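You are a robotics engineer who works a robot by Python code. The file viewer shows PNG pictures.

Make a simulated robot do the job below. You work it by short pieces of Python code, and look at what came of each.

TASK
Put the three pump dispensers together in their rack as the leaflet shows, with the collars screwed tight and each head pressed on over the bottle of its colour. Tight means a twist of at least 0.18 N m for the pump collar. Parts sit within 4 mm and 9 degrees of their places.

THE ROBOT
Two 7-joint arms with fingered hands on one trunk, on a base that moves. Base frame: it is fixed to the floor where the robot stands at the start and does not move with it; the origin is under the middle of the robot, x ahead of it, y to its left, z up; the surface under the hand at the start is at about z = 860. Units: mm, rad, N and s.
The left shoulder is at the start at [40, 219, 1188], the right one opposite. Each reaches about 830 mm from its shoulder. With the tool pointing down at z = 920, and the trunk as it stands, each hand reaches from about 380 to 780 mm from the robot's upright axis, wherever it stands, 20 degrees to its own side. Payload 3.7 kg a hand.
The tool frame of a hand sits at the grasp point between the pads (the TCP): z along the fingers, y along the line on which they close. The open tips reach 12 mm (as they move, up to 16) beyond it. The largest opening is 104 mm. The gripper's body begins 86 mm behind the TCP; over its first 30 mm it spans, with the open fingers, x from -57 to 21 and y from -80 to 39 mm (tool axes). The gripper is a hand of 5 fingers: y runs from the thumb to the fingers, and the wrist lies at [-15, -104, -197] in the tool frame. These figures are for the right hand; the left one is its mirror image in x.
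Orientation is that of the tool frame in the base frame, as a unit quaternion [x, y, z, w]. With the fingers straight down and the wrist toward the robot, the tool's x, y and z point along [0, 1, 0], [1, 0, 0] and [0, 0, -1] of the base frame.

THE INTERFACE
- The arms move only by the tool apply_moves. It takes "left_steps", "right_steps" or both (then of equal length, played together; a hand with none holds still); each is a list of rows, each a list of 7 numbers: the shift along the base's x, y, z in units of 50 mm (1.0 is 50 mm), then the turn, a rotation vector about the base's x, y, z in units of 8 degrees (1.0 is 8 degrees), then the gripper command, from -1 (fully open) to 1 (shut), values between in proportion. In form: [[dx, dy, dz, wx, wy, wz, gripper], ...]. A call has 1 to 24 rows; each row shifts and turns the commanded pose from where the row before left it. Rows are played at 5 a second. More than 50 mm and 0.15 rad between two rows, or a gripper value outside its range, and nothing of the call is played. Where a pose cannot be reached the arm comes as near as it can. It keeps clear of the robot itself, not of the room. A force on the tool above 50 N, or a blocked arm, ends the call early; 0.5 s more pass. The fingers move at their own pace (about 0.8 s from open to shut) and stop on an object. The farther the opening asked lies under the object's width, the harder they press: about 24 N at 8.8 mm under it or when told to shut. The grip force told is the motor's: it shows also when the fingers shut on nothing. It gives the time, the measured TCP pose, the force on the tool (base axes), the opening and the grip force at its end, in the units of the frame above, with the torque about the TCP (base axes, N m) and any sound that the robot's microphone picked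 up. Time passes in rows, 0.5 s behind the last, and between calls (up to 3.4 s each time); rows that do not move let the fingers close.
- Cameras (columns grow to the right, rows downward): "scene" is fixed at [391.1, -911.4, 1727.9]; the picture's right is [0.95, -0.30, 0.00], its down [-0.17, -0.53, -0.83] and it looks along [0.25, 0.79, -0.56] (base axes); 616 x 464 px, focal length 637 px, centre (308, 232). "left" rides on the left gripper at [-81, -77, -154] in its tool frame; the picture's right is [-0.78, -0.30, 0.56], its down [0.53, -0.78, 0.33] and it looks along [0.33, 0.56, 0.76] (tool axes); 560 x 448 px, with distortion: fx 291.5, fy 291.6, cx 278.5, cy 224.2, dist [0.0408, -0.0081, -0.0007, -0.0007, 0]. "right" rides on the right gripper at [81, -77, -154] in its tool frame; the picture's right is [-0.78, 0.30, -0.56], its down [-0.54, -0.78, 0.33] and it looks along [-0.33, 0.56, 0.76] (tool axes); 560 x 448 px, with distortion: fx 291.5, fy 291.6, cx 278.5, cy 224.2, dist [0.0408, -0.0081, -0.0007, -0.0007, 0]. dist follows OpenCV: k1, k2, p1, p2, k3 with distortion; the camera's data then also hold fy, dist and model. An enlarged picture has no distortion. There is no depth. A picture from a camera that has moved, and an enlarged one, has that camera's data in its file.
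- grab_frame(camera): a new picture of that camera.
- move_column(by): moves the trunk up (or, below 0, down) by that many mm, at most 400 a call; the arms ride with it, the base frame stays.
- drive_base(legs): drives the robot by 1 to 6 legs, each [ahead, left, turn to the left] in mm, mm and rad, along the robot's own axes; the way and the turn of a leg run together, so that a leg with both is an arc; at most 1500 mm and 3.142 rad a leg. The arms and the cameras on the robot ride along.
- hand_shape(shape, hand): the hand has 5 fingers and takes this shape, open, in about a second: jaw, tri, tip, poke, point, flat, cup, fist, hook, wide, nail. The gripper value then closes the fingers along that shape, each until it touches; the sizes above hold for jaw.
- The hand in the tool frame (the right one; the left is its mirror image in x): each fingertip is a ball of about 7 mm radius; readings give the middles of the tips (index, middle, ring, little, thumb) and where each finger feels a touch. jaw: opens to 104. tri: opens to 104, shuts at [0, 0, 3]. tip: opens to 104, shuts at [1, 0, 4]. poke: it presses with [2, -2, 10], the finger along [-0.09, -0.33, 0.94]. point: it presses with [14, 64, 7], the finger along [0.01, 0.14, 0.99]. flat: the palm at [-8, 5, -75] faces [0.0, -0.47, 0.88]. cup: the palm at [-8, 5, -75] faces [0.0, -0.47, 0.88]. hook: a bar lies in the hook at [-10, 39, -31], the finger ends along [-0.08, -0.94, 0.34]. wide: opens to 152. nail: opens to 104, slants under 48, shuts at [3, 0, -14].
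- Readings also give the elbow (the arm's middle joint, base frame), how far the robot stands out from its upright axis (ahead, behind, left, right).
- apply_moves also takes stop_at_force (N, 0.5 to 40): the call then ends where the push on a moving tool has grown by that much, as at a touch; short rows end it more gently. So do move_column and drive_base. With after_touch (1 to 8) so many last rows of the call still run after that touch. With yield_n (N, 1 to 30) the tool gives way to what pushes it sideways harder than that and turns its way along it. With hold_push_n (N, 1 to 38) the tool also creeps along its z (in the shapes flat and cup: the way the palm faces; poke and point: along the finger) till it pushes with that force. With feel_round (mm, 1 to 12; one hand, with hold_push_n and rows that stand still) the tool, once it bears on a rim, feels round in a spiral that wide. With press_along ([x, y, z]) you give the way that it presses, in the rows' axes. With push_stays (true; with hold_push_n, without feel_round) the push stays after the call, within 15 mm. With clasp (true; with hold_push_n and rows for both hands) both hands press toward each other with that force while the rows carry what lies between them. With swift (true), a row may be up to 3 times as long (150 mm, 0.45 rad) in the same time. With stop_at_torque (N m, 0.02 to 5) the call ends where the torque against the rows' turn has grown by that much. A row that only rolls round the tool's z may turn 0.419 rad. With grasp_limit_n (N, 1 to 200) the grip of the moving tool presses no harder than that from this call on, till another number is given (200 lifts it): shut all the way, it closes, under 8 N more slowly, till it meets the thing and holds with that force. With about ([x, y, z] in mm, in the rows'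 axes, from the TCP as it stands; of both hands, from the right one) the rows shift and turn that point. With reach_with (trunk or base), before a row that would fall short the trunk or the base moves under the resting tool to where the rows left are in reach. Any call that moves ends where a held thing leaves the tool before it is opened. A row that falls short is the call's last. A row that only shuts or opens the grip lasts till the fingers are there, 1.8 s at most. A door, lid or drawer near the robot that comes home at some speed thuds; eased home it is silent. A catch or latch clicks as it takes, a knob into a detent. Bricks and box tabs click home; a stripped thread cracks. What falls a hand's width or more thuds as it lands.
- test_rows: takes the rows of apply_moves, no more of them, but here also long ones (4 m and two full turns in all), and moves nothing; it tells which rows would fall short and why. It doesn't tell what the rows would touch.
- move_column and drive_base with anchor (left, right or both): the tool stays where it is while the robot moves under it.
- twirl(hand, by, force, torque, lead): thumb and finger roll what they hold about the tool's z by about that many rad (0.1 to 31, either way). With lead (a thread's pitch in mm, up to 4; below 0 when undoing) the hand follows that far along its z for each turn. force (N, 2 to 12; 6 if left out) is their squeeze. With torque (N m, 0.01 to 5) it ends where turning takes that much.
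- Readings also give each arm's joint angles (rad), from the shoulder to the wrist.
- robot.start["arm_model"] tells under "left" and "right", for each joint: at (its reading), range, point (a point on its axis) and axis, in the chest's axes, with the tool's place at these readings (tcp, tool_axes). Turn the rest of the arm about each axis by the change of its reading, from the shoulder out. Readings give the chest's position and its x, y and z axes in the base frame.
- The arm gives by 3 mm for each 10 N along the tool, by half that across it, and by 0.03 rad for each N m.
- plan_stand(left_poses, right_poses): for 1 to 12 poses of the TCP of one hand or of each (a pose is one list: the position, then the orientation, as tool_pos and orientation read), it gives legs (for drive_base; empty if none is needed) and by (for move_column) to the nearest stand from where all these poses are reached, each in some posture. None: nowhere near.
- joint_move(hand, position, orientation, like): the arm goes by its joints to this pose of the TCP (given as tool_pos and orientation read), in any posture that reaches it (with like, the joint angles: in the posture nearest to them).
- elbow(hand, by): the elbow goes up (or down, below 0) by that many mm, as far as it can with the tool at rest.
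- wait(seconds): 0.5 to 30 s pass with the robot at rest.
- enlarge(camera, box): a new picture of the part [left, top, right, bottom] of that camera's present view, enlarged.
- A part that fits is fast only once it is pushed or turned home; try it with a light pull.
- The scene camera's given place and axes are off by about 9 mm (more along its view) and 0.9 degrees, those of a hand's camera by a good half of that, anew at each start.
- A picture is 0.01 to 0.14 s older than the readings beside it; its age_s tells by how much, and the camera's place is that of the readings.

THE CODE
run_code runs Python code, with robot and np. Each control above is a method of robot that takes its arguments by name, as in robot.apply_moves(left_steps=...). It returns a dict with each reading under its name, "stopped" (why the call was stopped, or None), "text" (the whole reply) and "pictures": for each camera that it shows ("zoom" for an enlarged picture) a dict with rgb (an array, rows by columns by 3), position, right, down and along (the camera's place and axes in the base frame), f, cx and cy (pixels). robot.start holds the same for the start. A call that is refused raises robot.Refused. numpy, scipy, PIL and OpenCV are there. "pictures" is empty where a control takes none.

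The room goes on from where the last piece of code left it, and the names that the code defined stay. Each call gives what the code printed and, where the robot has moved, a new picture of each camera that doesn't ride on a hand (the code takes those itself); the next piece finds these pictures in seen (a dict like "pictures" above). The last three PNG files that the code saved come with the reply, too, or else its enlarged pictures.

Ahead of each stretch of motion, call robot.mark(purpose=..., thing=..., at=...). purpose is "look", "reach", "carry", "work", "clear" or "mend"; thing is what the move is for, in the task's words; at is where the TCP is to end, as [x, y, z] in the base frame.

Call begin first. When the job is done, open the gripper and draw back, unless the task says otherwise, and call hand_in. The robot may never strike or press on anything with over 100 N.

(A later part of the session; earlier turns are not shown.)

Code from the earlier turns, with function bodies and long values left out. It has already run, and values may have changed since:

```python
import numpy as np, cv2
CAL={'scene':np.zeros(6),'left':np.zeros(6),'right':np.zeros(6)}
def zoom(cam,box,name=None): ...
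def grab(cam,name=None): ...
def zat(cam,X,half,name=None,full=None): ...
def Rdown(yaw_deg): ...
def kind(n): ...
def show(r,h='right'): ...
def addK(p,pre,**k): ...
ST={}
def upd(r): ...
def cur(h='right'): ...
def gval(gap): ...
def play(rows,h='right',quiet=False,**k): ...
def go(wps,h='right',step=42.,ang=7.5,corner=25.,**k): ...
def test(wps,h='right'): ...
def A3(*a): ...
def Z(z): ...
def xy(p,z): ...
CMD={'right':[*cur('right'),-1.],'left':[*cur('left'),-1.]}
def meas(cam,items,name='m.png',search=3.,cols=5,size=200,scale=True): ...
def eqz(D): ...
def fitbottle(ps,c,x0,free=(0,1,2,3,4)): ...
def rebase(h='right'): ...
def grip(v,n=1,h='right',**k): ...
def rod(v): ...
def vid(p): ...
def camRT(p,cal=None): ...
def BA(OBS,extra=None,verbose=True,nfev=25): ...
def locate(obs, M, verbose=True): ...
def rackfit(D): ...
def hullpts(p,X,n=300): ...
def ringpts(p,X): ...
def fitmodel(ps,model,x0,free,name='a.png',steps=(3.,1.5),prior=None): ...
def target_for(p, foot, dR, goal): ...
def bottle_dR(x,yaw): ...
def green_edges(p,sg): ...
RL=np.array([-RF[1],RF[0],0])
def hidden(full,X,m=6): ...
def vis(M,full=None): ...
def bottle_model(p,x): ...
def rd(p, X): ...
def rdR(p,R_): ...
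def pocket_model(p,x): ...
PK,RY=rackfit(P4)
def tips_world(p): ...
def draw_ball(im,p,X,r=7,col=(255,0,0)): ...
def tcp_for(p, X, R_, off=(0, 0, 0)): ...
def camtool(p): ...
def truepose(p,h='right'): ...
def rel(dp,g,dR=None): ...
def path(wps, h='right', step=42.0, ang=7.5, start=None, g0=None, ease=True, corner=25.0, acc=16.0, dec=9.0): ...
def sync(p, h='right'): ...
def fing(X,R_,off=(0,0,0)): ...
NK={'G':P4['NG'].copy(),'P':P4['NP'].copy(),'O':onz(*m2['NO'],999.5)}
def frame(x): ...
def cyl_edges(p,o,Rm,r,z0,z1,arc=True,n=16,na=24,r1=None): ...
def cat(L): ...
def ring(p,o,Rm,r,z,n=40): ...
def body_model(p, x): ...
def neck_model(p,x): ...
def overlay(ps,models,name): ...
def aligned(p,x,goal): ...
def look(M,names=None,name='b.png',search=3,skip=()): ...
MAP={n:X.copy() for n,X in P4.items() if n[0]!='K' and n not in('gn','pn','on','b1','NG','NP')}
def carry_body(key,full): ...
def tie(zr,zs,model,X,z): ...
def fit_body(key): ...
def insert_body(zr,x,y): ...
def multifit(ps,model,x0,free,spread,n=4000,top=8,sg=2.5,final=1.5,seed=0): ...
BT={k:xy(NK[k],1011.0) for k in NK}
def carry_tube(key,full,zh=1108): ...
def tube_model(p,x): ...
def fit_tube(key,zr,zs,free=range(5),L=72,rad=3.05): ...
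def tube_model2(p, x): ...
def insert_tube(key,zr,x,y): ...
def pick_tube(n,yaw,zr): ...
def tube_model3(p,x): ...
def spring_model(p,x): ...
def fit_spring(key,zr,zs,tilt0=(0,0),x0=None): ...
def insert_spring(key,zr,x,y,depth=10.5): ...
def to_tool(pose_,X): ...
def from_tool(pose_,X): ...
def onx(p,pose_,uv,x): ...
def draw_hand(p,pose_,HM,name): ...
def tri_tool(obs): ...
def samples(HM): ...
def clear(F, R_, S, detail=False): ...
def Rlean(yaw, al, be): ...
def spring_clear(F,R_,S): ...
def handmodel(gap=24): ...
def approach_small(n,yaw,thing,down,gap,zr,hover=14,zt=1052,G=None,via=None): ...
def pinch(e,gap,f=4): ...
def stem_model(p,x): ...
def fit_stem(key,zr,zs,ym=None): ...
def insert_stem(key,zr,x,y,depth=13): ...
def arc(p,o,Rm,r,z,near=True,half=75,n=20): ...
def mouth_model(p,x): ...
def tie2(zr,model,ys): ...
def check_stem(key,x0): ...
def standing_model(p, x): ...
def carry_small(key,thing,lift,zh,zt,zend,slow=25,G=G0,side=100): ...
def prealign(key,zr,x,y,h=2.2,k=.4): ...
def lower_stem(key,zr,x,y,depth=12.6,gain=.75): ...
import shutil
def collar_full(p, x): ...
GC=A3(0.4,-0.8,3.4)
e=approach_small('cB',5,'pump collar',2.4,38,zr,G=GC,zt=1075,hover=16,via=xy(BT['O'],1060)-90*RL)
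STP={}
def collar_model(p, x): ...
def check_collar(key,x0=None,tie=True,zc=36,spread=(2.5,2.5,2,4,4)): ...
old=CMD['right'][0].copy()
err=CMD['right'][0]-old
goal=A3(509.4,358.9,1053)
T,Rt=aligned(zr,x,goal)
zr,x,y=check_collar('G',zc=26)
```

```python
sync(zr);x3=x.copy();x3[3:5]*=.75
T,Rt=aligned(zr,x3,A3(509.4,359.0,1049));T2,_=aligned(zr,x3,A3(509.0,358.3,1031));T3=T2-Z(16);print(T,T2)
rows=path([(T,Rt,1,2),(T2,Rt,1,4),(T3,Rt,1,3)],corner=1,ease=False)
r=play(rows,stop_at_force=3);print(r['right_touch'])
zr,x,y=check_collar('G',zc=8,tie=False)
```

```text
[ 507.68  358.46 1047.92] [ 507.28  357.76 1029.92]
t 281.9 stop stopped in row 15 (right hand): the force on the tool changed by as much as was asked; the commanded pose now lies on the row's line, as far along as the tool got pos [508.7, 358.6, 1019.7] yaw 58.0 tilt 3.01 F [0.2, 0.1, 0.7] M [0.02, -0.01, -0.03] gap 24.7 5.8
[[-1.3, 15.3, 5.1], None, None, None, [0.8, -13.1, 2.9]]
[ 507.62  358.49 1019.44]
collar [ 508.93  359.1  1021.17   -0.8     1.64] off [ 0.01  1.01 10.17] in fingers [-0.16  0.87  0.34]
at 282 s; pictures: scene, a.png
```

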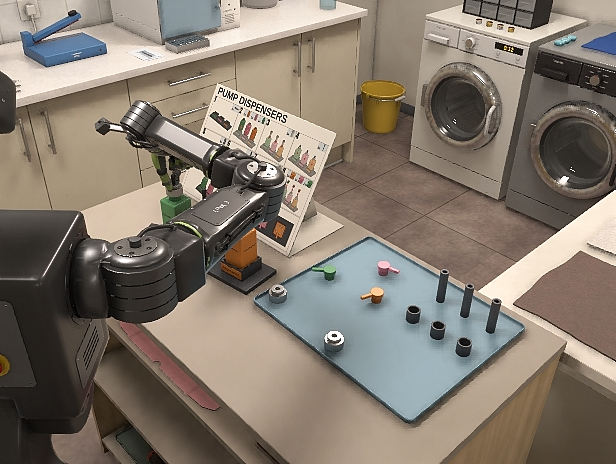

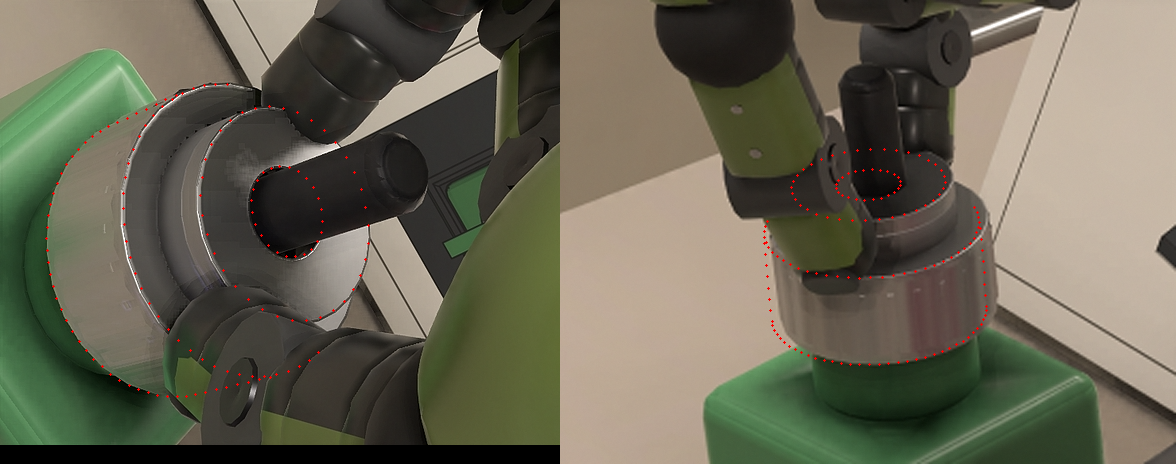

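```python
def fit_seated(key,x0,zc=8,name='a.png'):
    zr=zat('right',BT[key]+Z(zc),52);zs=zat('scene',BT[key]+Z(zc-4),22);CAL[vid(zr)]=np.zeros(6)
    xs=multifit([zs],collar_model,x0,(0,2,3,4),[2,3,3,3],n=600,top=4)
    xr=multifit([zr],collar_model,xs,(0,1,3,4),[2.5,2.5,3,3],n=600,top=4)
    CAL[vid(zr)]=np.r_[xs[:2]-xr[:2],0,0,0,0]
    x=fitmodel([zr,zs],collar_model,(xs+np.r_[xs[:3],xr[3:]])/2,(0,1,2,3,4),name=name,steps=(2,1.3))
    pz=truepose(zr);print('scene',xs,'hand',xr,'both',x,'in fingers',to_tool(pz,x[:3]));return zr,x
zr,x=fit_seated('G',[509.5,358.2,1021,0,0])
RK0=zoom('scene',[150,190,290,295],'b.png')
```

```text
scene [ 509.8   358.2  1021.7    -1.82   -0.28] hand [ 508.49  358.86 1021.7    -0.14    1.06] both [ 509.84  358.28 1021.67   -0.3     0.93] in fingers [ 0.08  0.54 -0.18]
at 282 s; pictures: a.png, b.png
```

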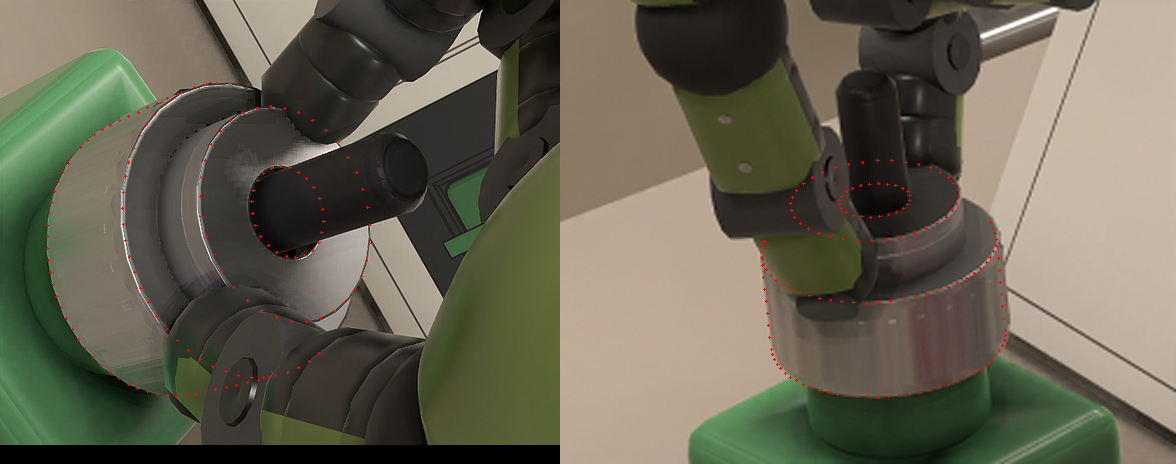

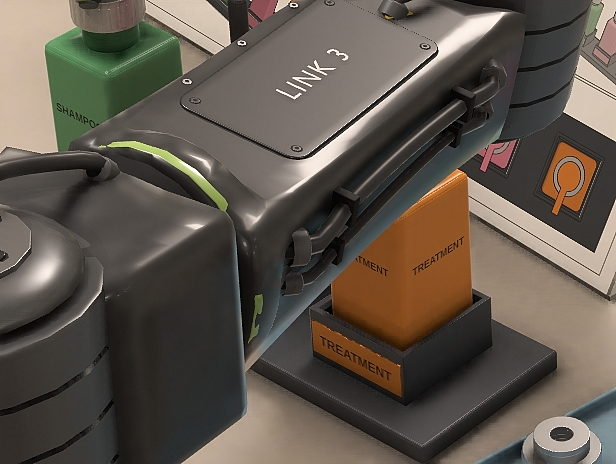

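```python
robot.mark(purpose='work',thing='pump collar',at=[508.5,358.3,1013])
sync(zr);T,Rt=CMD['right'][:2]
r=go([(T-Z(0.4),Rdown(58),1,5)],corner=0)
r=upd(robot.twirl(hand='right',by=2*np.pi,force=7,torque=0.15,lead=3.0));show(r);t=r['text'];print(t[:t.find('left_tool_pos')]);print(t[t.find('right_finger_gap'):])
zr,x=fit_seated('G',[509.6,358.2,1018.5,0,0])
```

```text
t 282.8 stop None pos [509.0, 358.2, 1020.0] yaw 58.1 tilt 0.49 F [0.6, -0.8, 3.2] M [0.09, -0.02, 0.01] gap 23.4 5.7
t 301.4 stop None pos [508.8, 358.0, 1017.0] yaw 57.8 tilt 0.16 F [0.1, -0.3, -0.3] M [0.01, -0.06, 0.0] gap 30.4 0.0
time: 301.4

right_finger_gap: 30.4
right_gripper_force: 0.0
right_shape: tip
right_fingertips: [[5.0, 22.3, 4.4], [-7.9, -3.3, -50.8], [-25.0, -4.8, -58.9], [-37.3, -5.7, -65.8], [-4.9, -21.1, 2.8]]
right_joint angles: [1.45, 0.527, -1.311, 1.532, -2.288, 1.515, -1.967]
right_elbow: [626.4, 16.9, 1159.1]
trunk travel left (down, up): [-427.0, 45.0]
robot x, y, heading: [177.9, -172.7, 1.241]
stands out: [658.0, 324.0, 513.0, 435.0]
chest position: [180.1, -169.9, 1188.7]
chest axes: [[0.3184, 0.9479, -0.0029], [-0.9479, 0.3184, -0.0005], [0.0005, 0.0029, 1.0]]
fingers rolled: 6.318
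strokes: 9
scene [ 510.06  358.2  1018.63   -0.94   -0.96] hand [ 509.47  358.02 1018.63    0.19   -0.07] both [ 509.98  358.2  1018.74    0.08   -0.15] in fingers [-0.56  1.5   0.2 ]
at 301 s; pictures: scene, a.png
```

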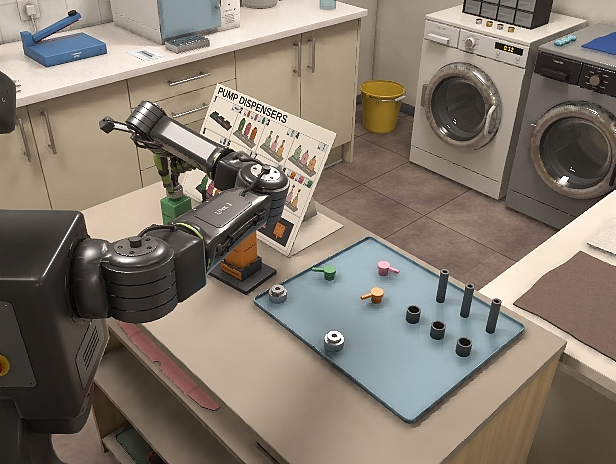

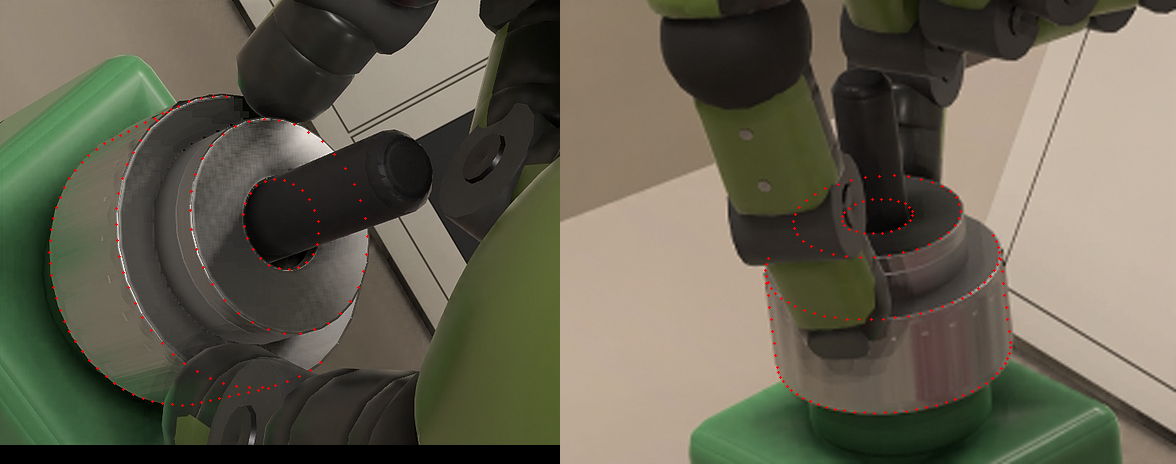

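```python
def tw(**k):
    r=upd(robot.twirl(hand='right',**k));show(r);t=r['text'];print(t[:t.find('left_tool_pos')].strip(),'|',t[t.find('chest axes'):].split('\n',1)[1]);return r
r=tw(by=11.0,force=8,torque=0.11,lead=3.0)
zr,x=fit_seated('G',[510,358.2,1014.5,0,0],zc=4)
RK1=zoom('scene',[150,190,290,295],'b.png')
```

```text
t 351.1 stop the twist at the wrist rose to the torque asked for pos [504.5, 360.3, 1014.3] yaw 57.5 tilt 0.11 F [0.6, 0.3, 0.1] M [-0.02, 0.02, -0.01] gap 42.3 0.1
time: 351.1 | fingers rolled: 10.908
strokes: 19
stopped: the twist at the wrist rose to the torque asked for
scene [ 509.36  358.2  1014.14   -0.52   -1.37] hand [ 508.62  359.01 1014.14    0.35    1.28] both [ 509.33  358.56 1014.04   -0.65    0.94] in fingers [-3.59  0.29  2.3 ]
at 351 s; pictures: scene, a.png, b.png
```

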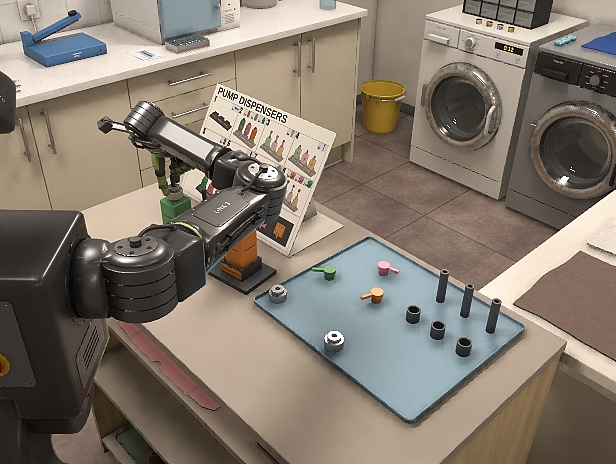

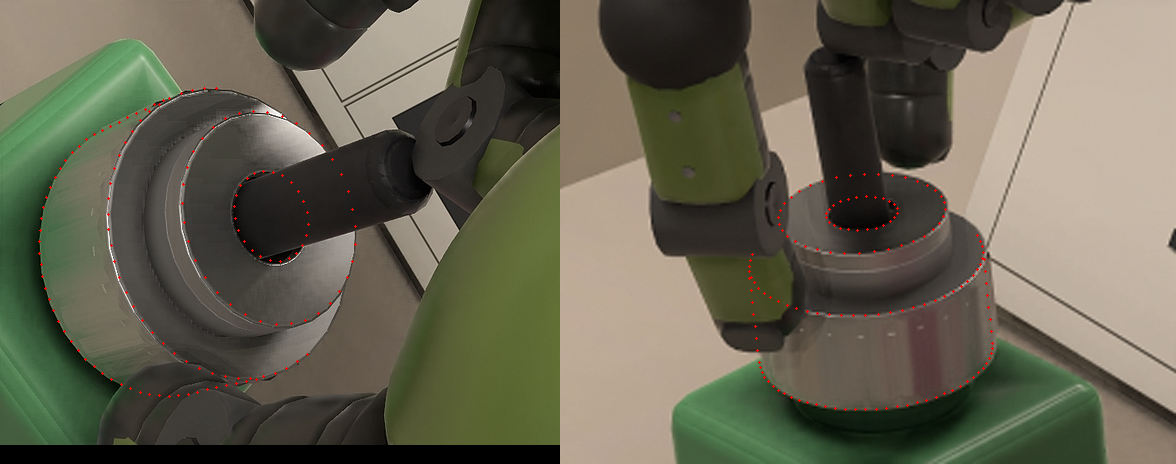

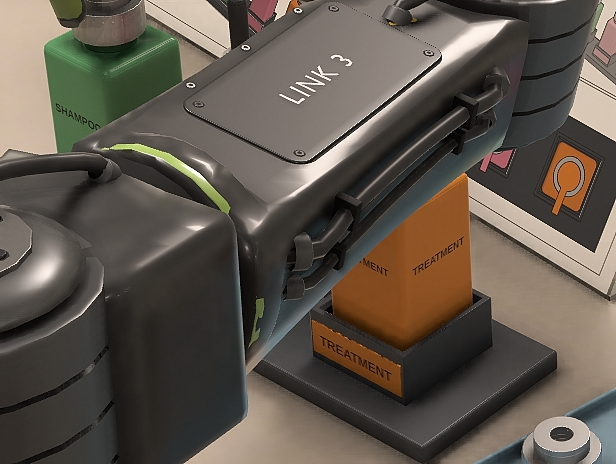

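```python
def tighten(zr,x,tq=0.25,deg=40,G=A3(0.2,0.3,0.6)):
    sync(zr);pz=truepose(zr);q=to_tool(pz,x[:3]);e=pz[1].apply(q-G);print('recentre',e)
    g0=gval(ST['r']['right_finger_gap'])
    rows=([rel(e*.6,min(g0,gval(36))),rel(e*.4,gval(33))] if np.linalg.norm(e)>1 else [])+[rel((0,0,0),1)]
    r=play(rows,grasp_limit_n=24);print(r['right_touch'])
    n=min(24,int(deg/1.7));r=play([[0,0,0,0,0,-deg/n/8,1]]*n,stop_at_torque=tq);print(r['right_touch'],r['text'][r['text'].find('chest axes'):].split('\n',1)[1:])
    return r
r=tighten(zr,x)
r=upd(robot.wait(seconds=0.5));show(r)
zr,x=fit_seated('G',x,zc=4)
RK1=zoom('scene',[150,190,290,295],'b.png')
```

```text
recentre [ 3.19 -2.05 -1.7 ]
t 353.3 stop None pos [508.3, 357.9, 1014.3] yaw 57.6 tilt 0.26 F [0.2, 1.2, 0.9] M [0.08, -0.01, 0.08] gap 17.8 23.9
[[-1.7, 15.6, 8.8], None, None, None, [-1.3, -12.9, 4.0]]
t 358.8 stop stopped in row 23 (right hand): the held thing left the tool; the commanded pose is now the measured one pos [513.7, 358.1, 1016.8] yaw 18.4 tilt 0.51 F [2.6, -0.1, -1.5] M [-0.02, -0.05, -0.03] gap 5.3 23.3
Traceback (most recent call last):
  File "code127", line 9, in <module>
    r=tighten(zr,x)
  File "code127", line 7, in tighten
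    n=min(24,int(deg/1.7));r=play([[0,0,0,0,0,-deg/n/8,1]]*n,stop_at_torque=tq);print(r['right_touch'],r['text'][r['text'].find('chest axes'):].split('\n',1)[1:])
                                                                                      ~^^^^^^^^^^^^^^^
KeyError: 'right_touch'
at 359 s; pictures: scene
```

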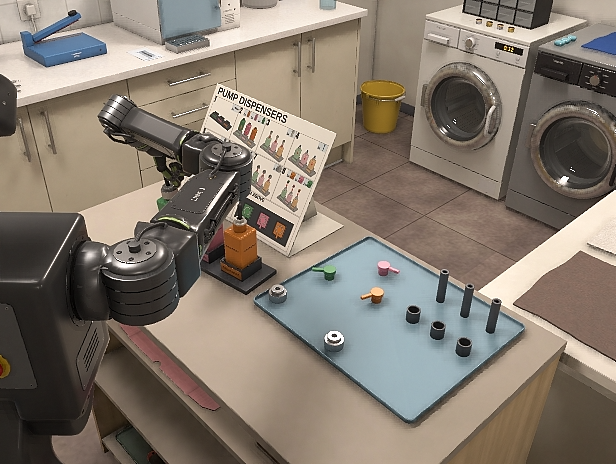

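```python
print(ST['r']['text'][ST['r']['text'].find('right_tool_pos'):])
full=grab('right','c.png');zr=zat('right',BT['G']+Z(8),52,'a.png');zs=zat('scene',BT['G']+Z(12),24,'b.png')
```

```text
right_tool_pos: [513.7, 358.1, 1016.8]
right_orientation: [0.585, 0.811, 0.004, 0.002]
right_contact_force: [2.6, -0.1, -1.5]
right_moment: [-0.02, -0.05, -0.03]
right_finger_gap: 5.3
right_gripper_force: 23.3
right_shape: tip
right_fingertips: [[2.4, 6.1, 2.5], [-9.2, -2.9, -51.3], [-24.9, -6.0, -59.2], [-35.9, -6.6, -66.6], [-5.9, 3.5, -2.0]]
right_joint angles: [1.576, 0.325, -1.48, 1.292, -2.236, 1.833, -1.363]
right_elbow: [575.0, 60.1, 1189.2]
right joints allow a turn about the tool's z of: [0.873, -1.396]
trunk travel left (down, up): [-426.0, 45.0]
robot x, y, heading: [177.8, -172.7, 1.243]
stands out: [649.0, 327.0, 512.0, 369.0]
chest position: [180.0, -169.1, 1185.4]
chest axes: [[0.3179, 0.9481, -0.0032], [-0.9481, 0.3179, -0.0006], [0.0004, 0.0032, 1.0]]
stopped in row 23 (right hand): the held thing left the tool; the commanded pose is now the measured one
at 359 s; pictures: c.png, a.png, b.png
```

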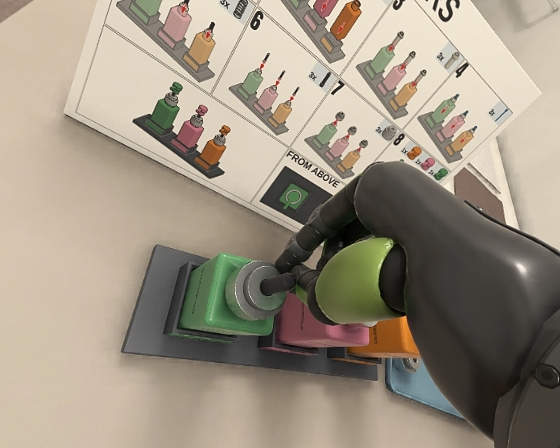

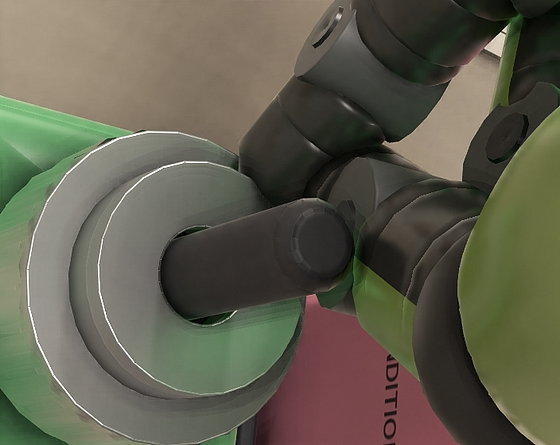

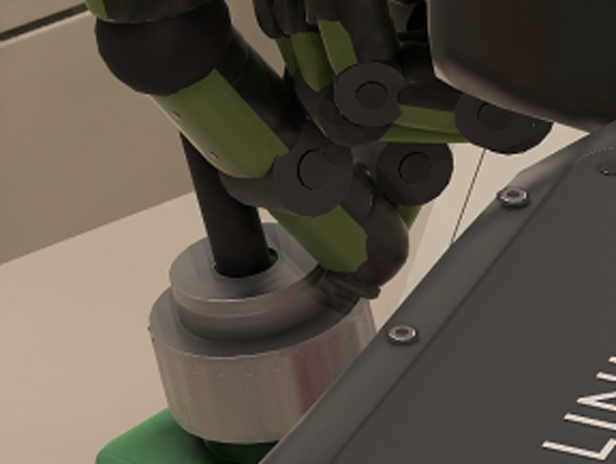

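```python
CAL[vid(zr)]=np.zeros(6)
x=multifit([zr,zs],collar_model,[503,362,1014,0,-3],range(5),[5,5,2,5,5],n=4000,top=8);print(x);pz=truepose(zr);print(pz[0],to_tool(pz,x[:3]))
overlay([zr,zs],[(collar_model,x)],'a.png')
RK2=zoom('scene',[150,190,290,295],'b.png')
zk=zoom('right',[115,235,265,365]);yk=multifit([zk],pocket_model,[*PK['G'],RY],(0,1,3),[3,3,3],n=500);print(yk,PK['G'],RY);overlay([zk],[(pocket_model,yk)],'c.png')
```

```text
[ 497.72  360.92 1016.8    -1.25   -5.66]
[ 512.37  357.97 1016.36] [  8.14 -13.37   1.46]
[511.88 356.58 905.69  33.55] [510.28 357.72 905.69] 33.455976304339195
at 359 s; pictures: a.png, b.png, c.png
```

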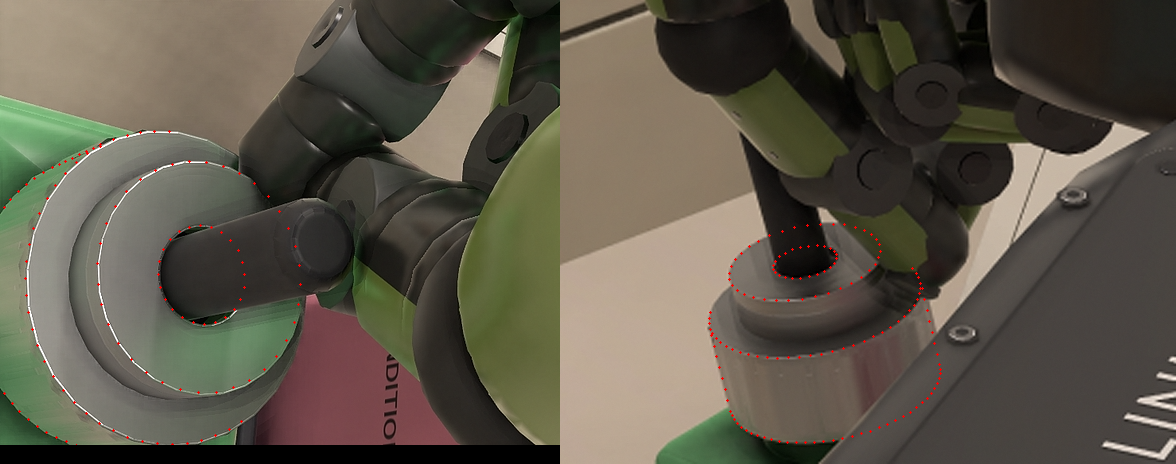

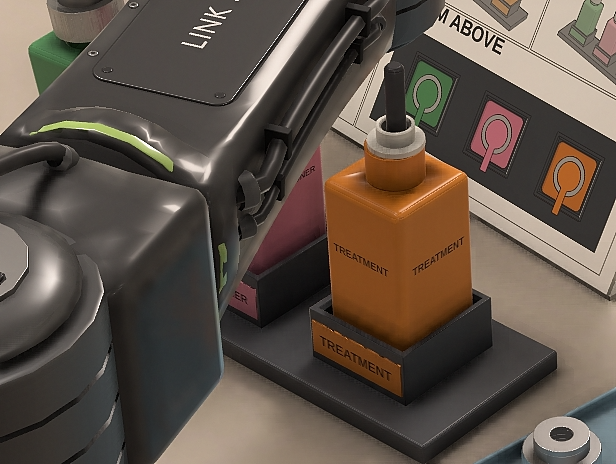

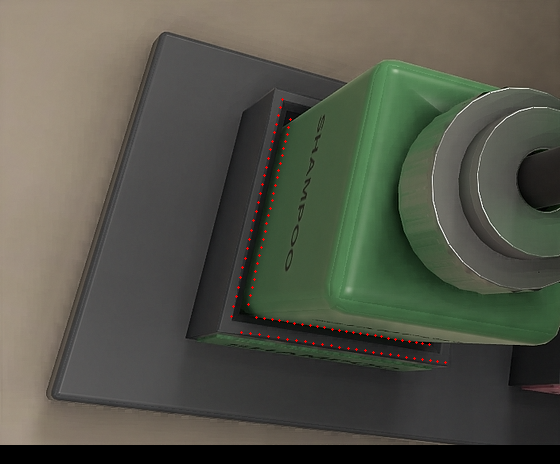

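```python
sync(zr);T,Rt=CMD['right'][:2];CMD['right'][2]=1.
robot.mark(purpose='mend',thing='green bottle',at=list(T+[16,-4,0]))
r=go([(T+[16,-4,0.5],Rt,1,4)],corner=0)
zr=zat('right',BT['G']+Z(8),52);zs=zat('scene',BT['G']+Z(12),24)
x=multifit([zr,zs],collar_model,[508,358.5,1014.3,0,-1],range(5),[4,4,2,3,3],n=2500,top=6);print(x);pz=truepose(zr);print(pz[0],to_tool(pz,x[:3]),r['right_fingertips'])
overlay([zr,zs],[(collar_model,x)],'a.png')
```

```text
t 360.4 stop None pos [528.0, 353.5, 1015.7] yaw 18.6 tilt 0.47 F [0.0, -0.3, -0.5] M [0.04, 0.01, -0.02] gap 0.0 23.8
[ 502.27  357.25 1015.91    0.18   -3.7 ]
[ 526.8   353.19 1016.57] [ 12.31 -22.4    2.52] [[3.7, -8.9, -3.4], [-8.8, -1.7, -52.2], [-25.3, -6.7, -60.9], [-36.2, -8.1, -66.5], [-5.8, 6.0, -2.6]]
at 361 s; pictures: scene, a.png
```

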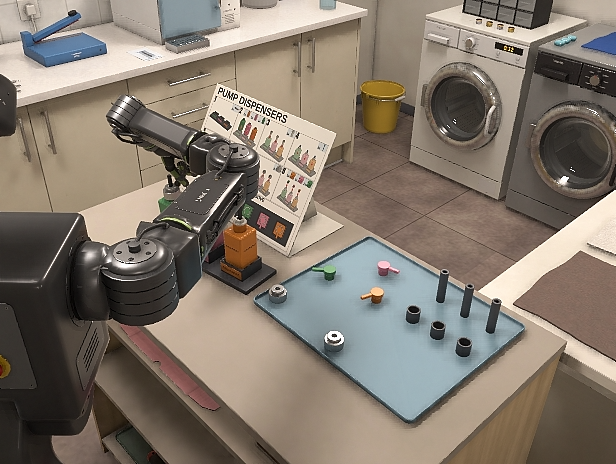

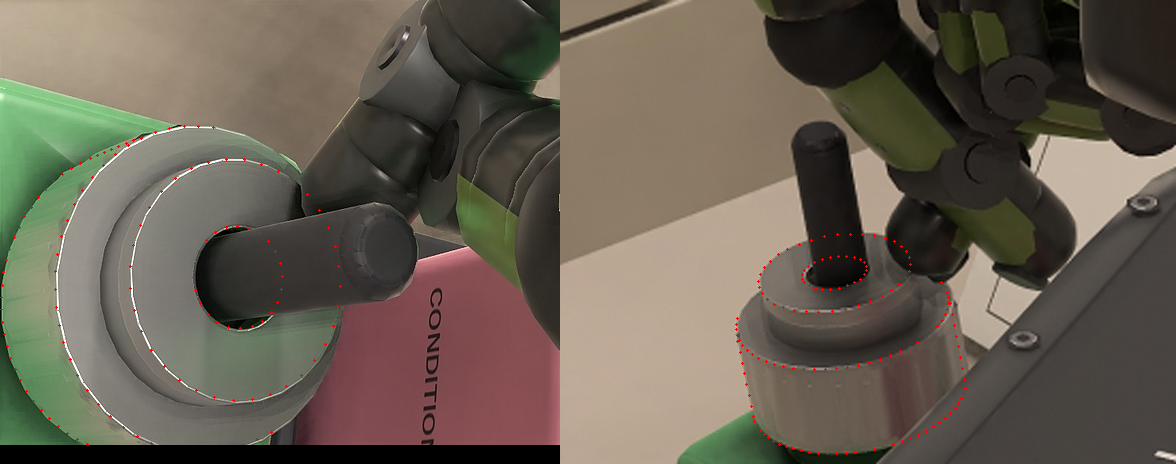

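```python
sync(zr);T,Rt=CMD['right'][:2]
robot.mark(purpose='mend',thing='green bottle',at=list(T+[16,-4,55]))
r=go([(T+[12,-1,1],Rt,1,4),(T+[16,-4,42],Rt,1,14),(T+[16,-4,58],Rt,gval(30),10)],corner=3)
print(r['right_fingertips'])
zr=zat('right',BT['G']+Z(8),52);zs=zat('scene',BT['G']+Z(12),24)
x=multifit([zr,zs],collar_model,[508,358.5,1014.3,0,-1],range(5),[4,4,2,3,3],n=2500,top=6);print(x)
overlay([zr,zs],[(collar_model,x)],'a.png');grab('right','b.png')
```

```text
t 362.9 stop None pos [543.2, 349.5, 1076.4] yaw 18.6 tilt 0.47 F [-0.1, -0.7, 0.1] M [0.02, -0.03, 0.02] gap 30.0 0.0
[[-0.2, 21.1, 4.2], [-9.7, -3.9, -48.9], [-25.5, -5.5, -56.9], [-36.7, -8.2, -63.3], [-0.2, -22.0, 2.4]]
[ 510.89  358.79 1014.06   -0.13   -0.05]
at 363 s; pictures: scene, a.png, b.png
```

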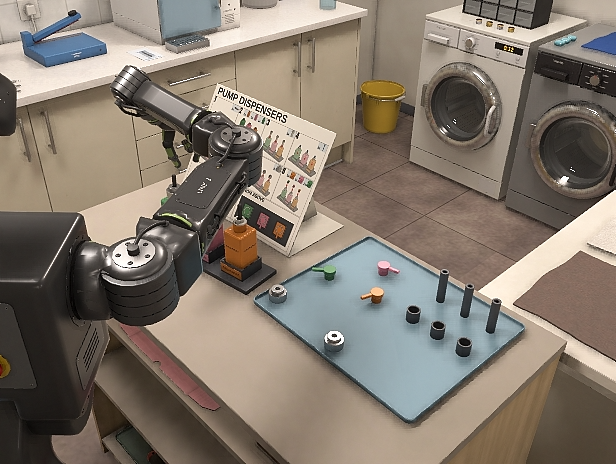

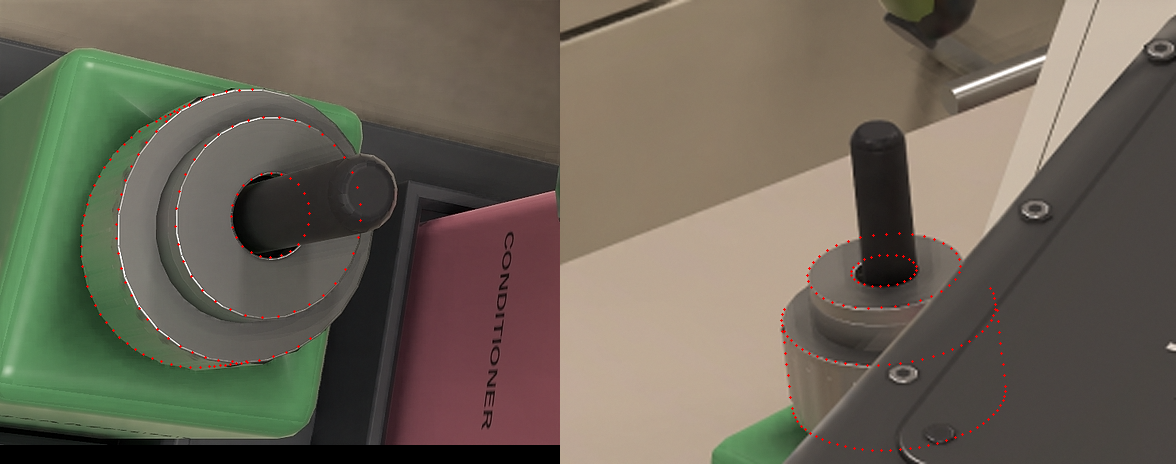

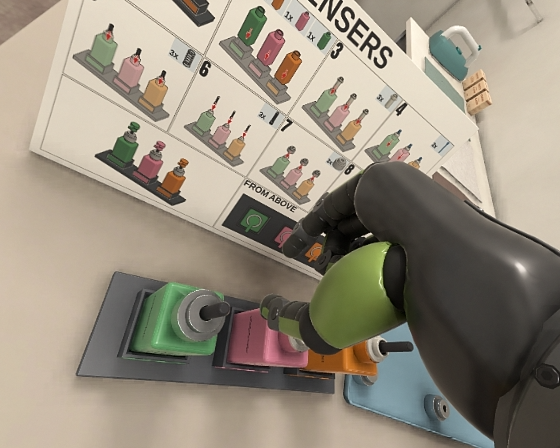

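```python
CT={'G':x[:3].copy()}
sync(zr);test([(A3(680,100,1070),Rdown(15),0),(xy(MAP['cC'],950),Rdown(8),0),(xy(MAP['cC'],892),Rdown(8),0)])
GC=A3(0.2,0.3,3.4)
e=approach_small('cC',8,'pump collar',2.5,38,zr,G=GC,zt=1076,hover=16,via=xy(BT['O'],1072)-90*RL)
mS2=meas('scene',{'B'+k:BT[k] for k in 'PO'},'c.png')
for k in 'PO':
    print(fitmodel([mS2['B'+k][0]],mouth_model,BT[k],(0,1),name=None),BT[k])
pinch(e,38,6);MAP.pop('cC')
carry_small('P','pump collar',70,1073,1090,1019,G=GC)
zr,x,y=check_collar('P');print(CMD['right'][0],STP['P'],NK['P'])
```

```text
every row is in reach
right fingertips at the last pose, as now bent (base frame): [[757.0, -84.0, 888.0], [735.0, -96.0, 940.0], [734.0, -112.0, 949.0], [734.0, -125.0, 955.0], [715.0, -90.0, 890.0]]
t 367.6 stop None pos [735.7, -85.5, 909.9] yaw 8.0 tilt 0.36 F [-0.4, 0.2, 0.4] M [0.0, -0.02, -0.01] gap 39.7 0.0
view corr [ 0.22 -0.5  -0.57] [0.07 0.12 0.01] res {'cC': 0.06, 'gh': 0.06, 'oh': 0.23, 'u1': 0.06, 'u2': 0.08, 'v1': 0.09, 'v2': 0.14, 'v3': 0.28}
err [ 0.14 -0.03 -0.17] seen [ 0.03 -0.06  0.  ]
t 368.7 stop None pos [736.6, -85.8, 891.2] yaw 8.1 tilt 0.32 F [1.2, -0.3, 0.4] M [0.02, -0.02, -0.01] gap 38.5 0.1
view corr [-0.08 -0.06 -0.76] [0.1  0.09 0.06] res {'cC': 0.12, 'oh': 0.16, 'u1': 0.1, 'u2': 0.09, 'v1': 0.21, 'v2': 0.18, 'v3': 0.35}
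in fingers [ 0.65 -0.9   3.6 ] e [-1.25  0.28 -0.2 ] [[0.0, 26.1, 4.3], [-8.6, -3.2, -47.0], [-25.2, -6.5, -55.0], [-37.6, -8.2, -61.2], [0.9, -27.6, 3.0]]
[ 564.42  275.09 1011.  ] [ 564.33  275.04 1011.  ]
[ 622.29  190.66 1011.  ] [ 622.17  190.88 1011.  ]
t 370.3 stop None pos [735.6, -84.1, 891.7] yaw 8.0 tilt 0.32 F [-0.1, -0.7, 0.2] M [0.02, -0.04, -0.01] gap 24.0 6.2
[[0.8, 12.6, 4.0], None, None, None, [0.2, -11.9, 3.6]] [[0.0, 17.1, 3.4], [-8.4, -2.7, -51.4], [-25.2, -7.2, -59.8], [-35.5, -6.6, -65.8], [0.4, -18.2, 2.5]]
t 374.6 stop None pos [564.8, 273.6, 1074.7] yaw 52.3 tilt 0.51 F [-0.3, -0.3, -0.3] M [0.02, 0.01, 0.02] gap 24.7 6.6
[[0.7, 12.9, 2.4], None, None, None, [-0.1, -12.1, 4.2]] [1.81, 0.82, -1.621, 1.824, -2.021, 1.496, -1.803]
tie [ 564.33  275.04 1011.  ] [ 0.08 -1.04  0.  ]
[ 563.73  273.41 1073.77]
collar [ 563.31  274.84 1075.65   -0.91    0.3 ] off [-1.02 -0.2  64.65] in fingers [1.9  0.49 0.13]
[ 563.51  274.8  1073.  ] [ 564.64  274.33 1043.2 ] [564.94 273.7  999.71]
at 375 s; pictures: scene, b.png, c.png, a.png
```

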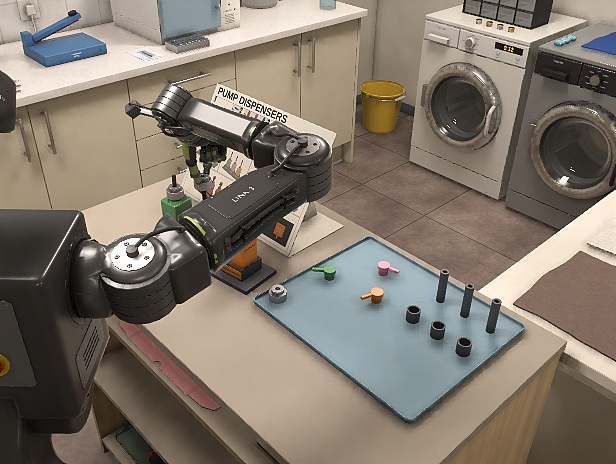

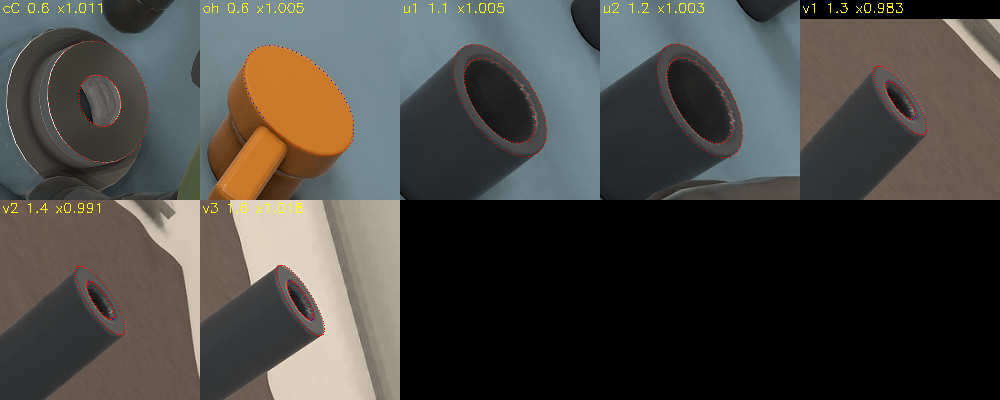

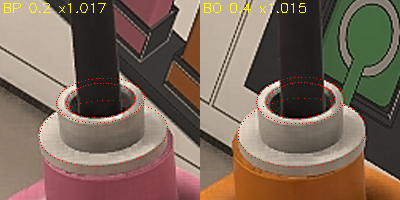

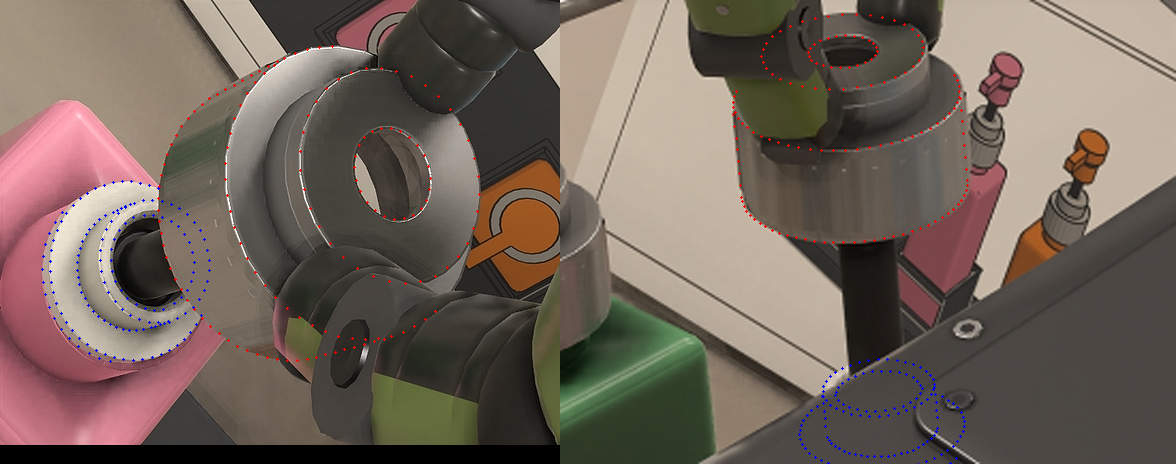

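```python
def place_collar(key,zr,x,top,neck):
    old=CMD['right'][0].copy();sync(zr);err=CMD['right'][0]-old;CMD['right'][0]=CMD['right'][0]-.4*err
    x3=x.copy();x3[3:5]*=.7
    T,Rt=aligned(zr,x3,xy(top,1053));print(T)
    r=go([(T+Z(14),Rt,1,5),(T,Rt,1,6)],corner=1)
    zr,x,y=check_collar(key,zc=26);shutil.copy('a.png','b.png')
    print('to stem',x[:2]-top[:2])
    assert np.hypot(*(x[:2]-top[:2]))<2.2 and np.hypot(x[3],x[4])<3.5
    sync(zr);x3=x.copy();x3[3:5]*=.6
    T,Rt=aligned(zr,x3,xy(top,x[2]-3));T2,_=aligned(zr,x3,xy(neck,1031));T3=T2-Z(13)
    rows=path([(T,Rt,1,2),(T2,Rt,1,4),(T3,Rt,1,3)],corner=1,ease=False)
    r=play(rows,stop_at_force=3);print(r['right_touch'])
    zr=zat('right',BT[key]+Z(8),52,'a.png');zs=zat('scene',BT[key]+Z(8),22,'c.png');print(truepose(zr)[0]);return zr
zr=place_collar('P',zr,x,A3(564.6,274.4,0),A3(564.8,274.3,0))
```

```text
[ 565.02  273.   1051.11]
t 376.0 stop None pos [565.8, 272.7, 1051.4] yaw 52.3 tilt 1.09 F [0.6, 0.1, -0.7] M [0.03, -0.01, -0.01] gap 22.8 6.4
tie [ 564.33  275.04 1011.  ] [0.19 0.83 0.  ]
[ 565.14  272.25 1051.3 ]
collar [ 564.52  273.29 1053.23    0.69   -0.73] off [ 0.19 -1.75 42.23] in fingers [1.83 0.08 0.08]
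to stem [-0.08 -1.11]
t 378.9 stop stopped in row 11 (right hand): the force on the tool changed by as much as was asked; the commanded pose now lies on the row's line, as far along as the tool got pos [563.3, 274.6, 1020.2] yaw 52.3 tilt 0.47 F [0.6, 0.4, 0.5] M [0.02, -0.03, -0.03] gap 24.1 5.7
[[0.4, 13.5, 3.7], None, None, None, [-1.3, -12.2, 2.6]]
[ 564.09  275.2  1020.4 ]
at 379 s; pictures: scene, b.png, a.png, c.png
```

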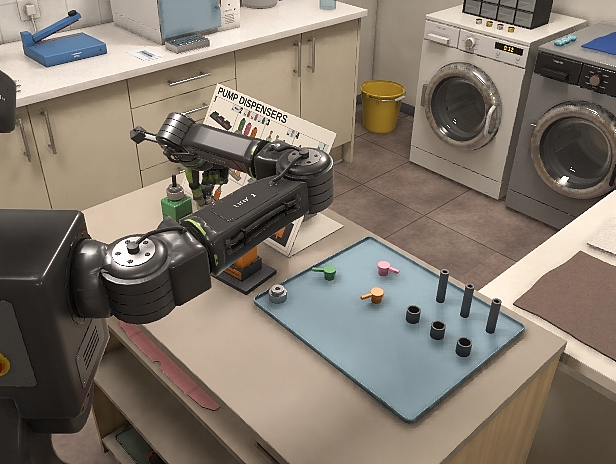

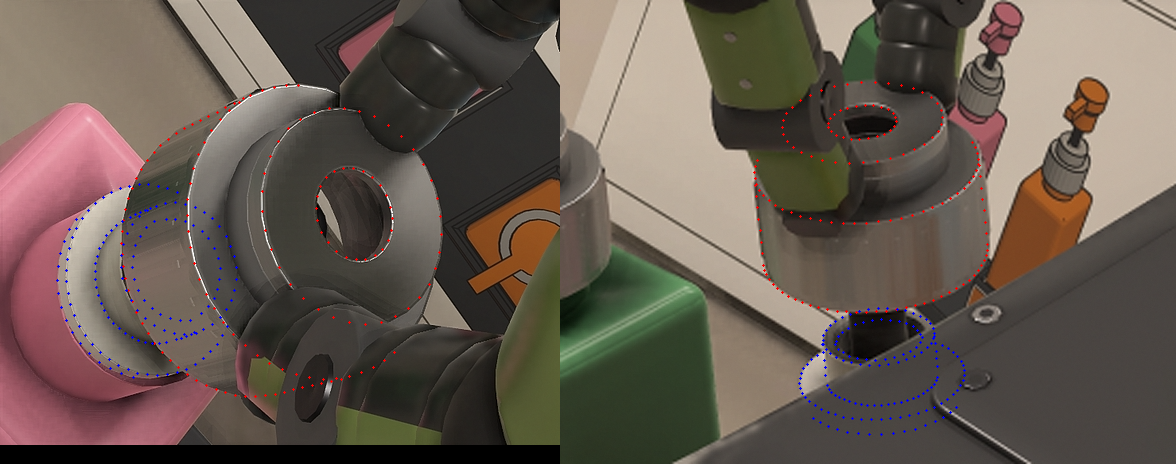

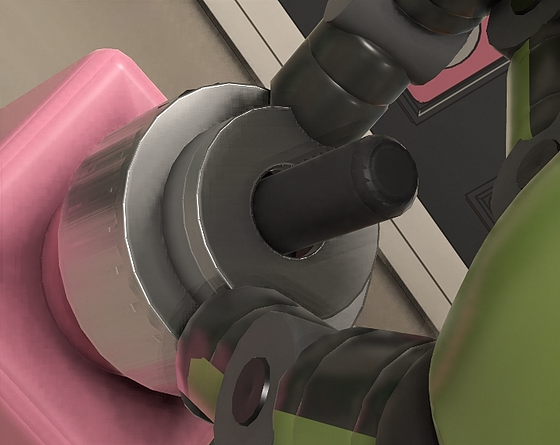

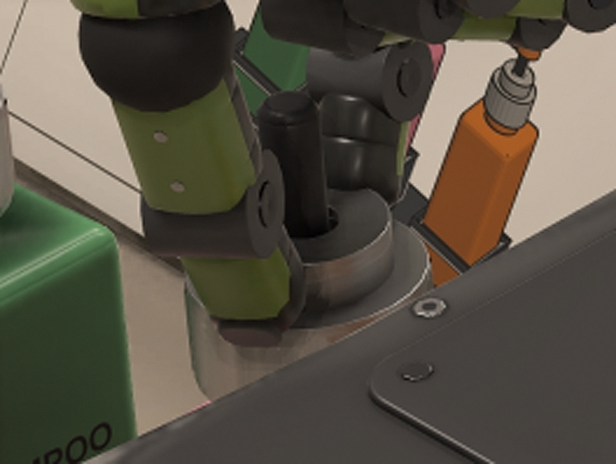

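```python
def fit_hand_only(key,x0,zc=8,name='a.png'):
    zr=zat('right',BT[key]+Z(zc),52);zs=zat('scene',BT[key]+Z(zc-2),22);CAL[vid(zr)]=np.zeros(6)
    x=multifit([zr,zs],collar_model,x0,range(5),[2.5,2.5,2.5,2,2],n=1200,top=5);pz=truepose(zr)
    xr=multifit([zr],collar_model,x,range(5),[1.5,1.5,1,1.5,1.5],n=400,top=4)
    overlay([zr,zs],[(collar_model,x),(collar_model,xr)],name);print('both',x,'hand',xr,'in fingers',to_tool(pz,xr[:3]),'tcp',pz[0]);return zr,x,xr
zr,x,xr=fit_hand_only('P',[564.7,274.5,1021.6,0,0])
robot.mark(purpose='work',thing='pump collar',at=[564,275,1013])
pz=truepose(zr);q=to_tool(pz,xr[:3]);e=pz[1].apply([(q[0]-.3)*.5,0,0.4]);print(e)
r=play([rel(e,1)])
r=tw(by=2*np.pi,force=7,lead=3.0)
zr,x2,xr=fit_hand_only('P',x-[0,0,3,0,0],name='b.png')
```

```text
both [ 564.79  275.94 1021.55   -0.66    0.7 ] hand [ 564.6   275.94 1021.92   -1.02    0.53] in fingers [0.76 0.51 0.48] tcp [ 564.09  275.2  1020.4 ]
[-0.18  0.15 -0.4 ]
t 379.6 stop None pos [563.3, 274.4, 1020.0] yaw 52.3 tilt 0.62 F [0.0, -0.9, 1.9] M [-0.03, -0.05, -0.02] gap 24.3 6.2
t 402.1 stop None pos [563.2, 275.7, 1015.5] yaw 52.4 tilt 0.47 F [-0.7, 0.2, 0.2] M [0.0, 0.01, -0.01] gap 30.2 0.0
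time: 402.1 | fingers rolled: 6.248
strokes: 11
both [ 565.58  274.26 1018.62    0.2    -0.08] hand [ 564.39  274.07 1020.54    0.07   -0.85] in fingers [ 0.58 -0.41 -2.35] tcp [ 564.3   274.18 1016.19]
at 402 s; pictures: scene, a.png, b.png
```

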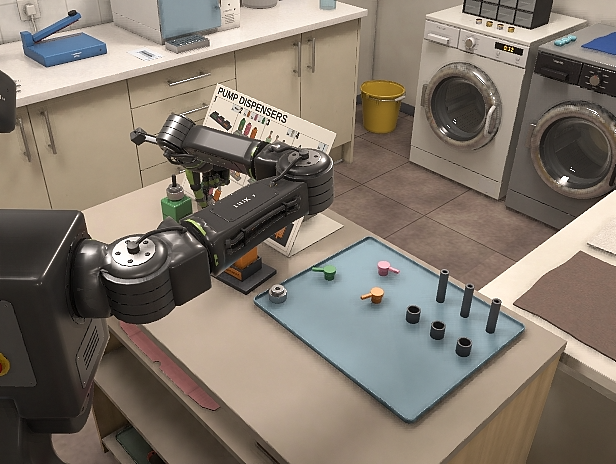

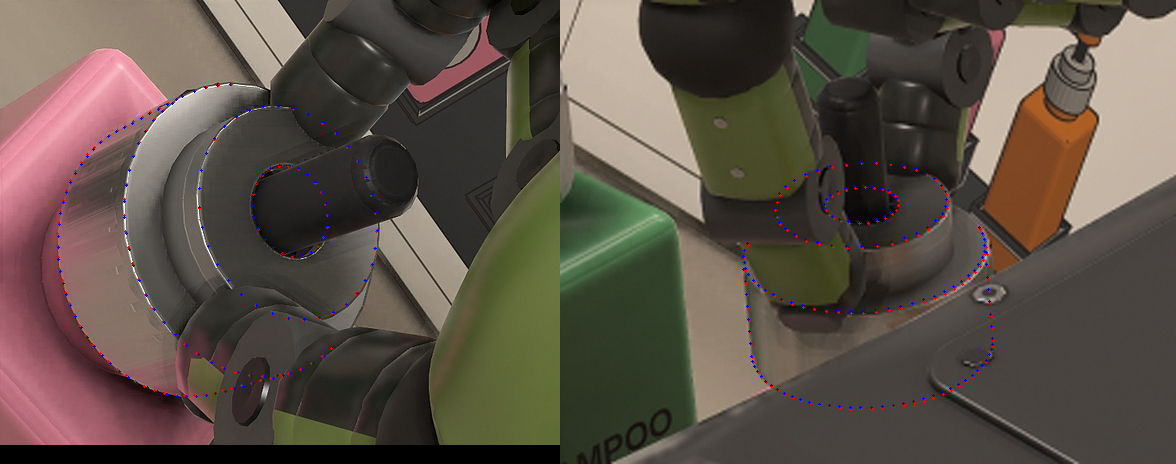

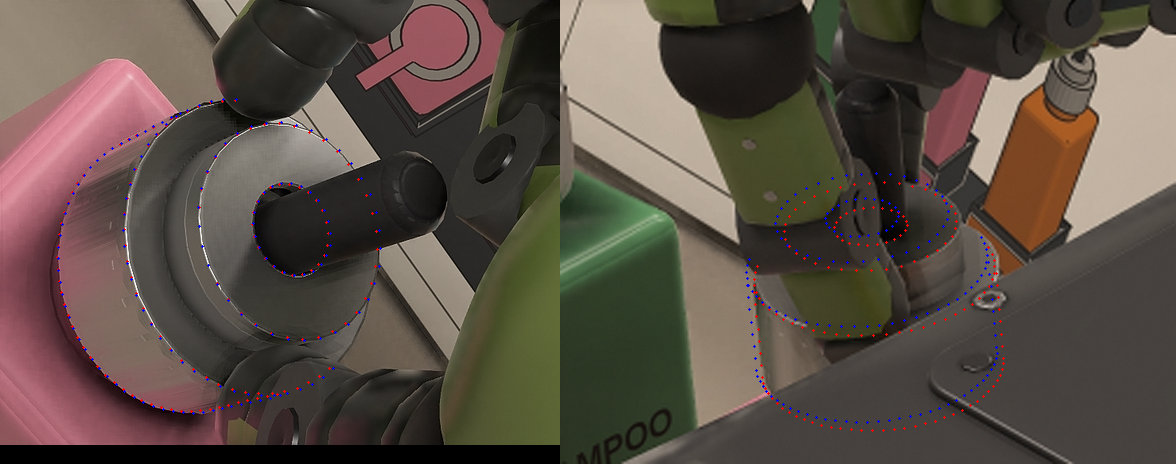

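```python
r=tw(by=8.9,force=7,lead=3.0)
zr,x3,xr=fit_hand_only('P',x2-[0,0,4.2,0,0],zc=4)
```

```text
t 430.3 stop None pos [564.7, 274.1, 1012.9] yaw 52.3 tilt 0.47 F [0.3, 0.0, -0.1] M [-0.01, 0.01, -0.01] gap 32.0 0.0
time: 430.3 | fingers rolled: 8.849
strokes: 13
both [ 564.31  274.75 1013.81   -0.4    -0.37] hand [ 562.94  274.54 1016.      0.2    -0.85] in fingers [ 1.57 -1.13 -1.29] tcp [ 564.08  274.61 1012.71]
at 430 s; pictures: scene, a.png
```

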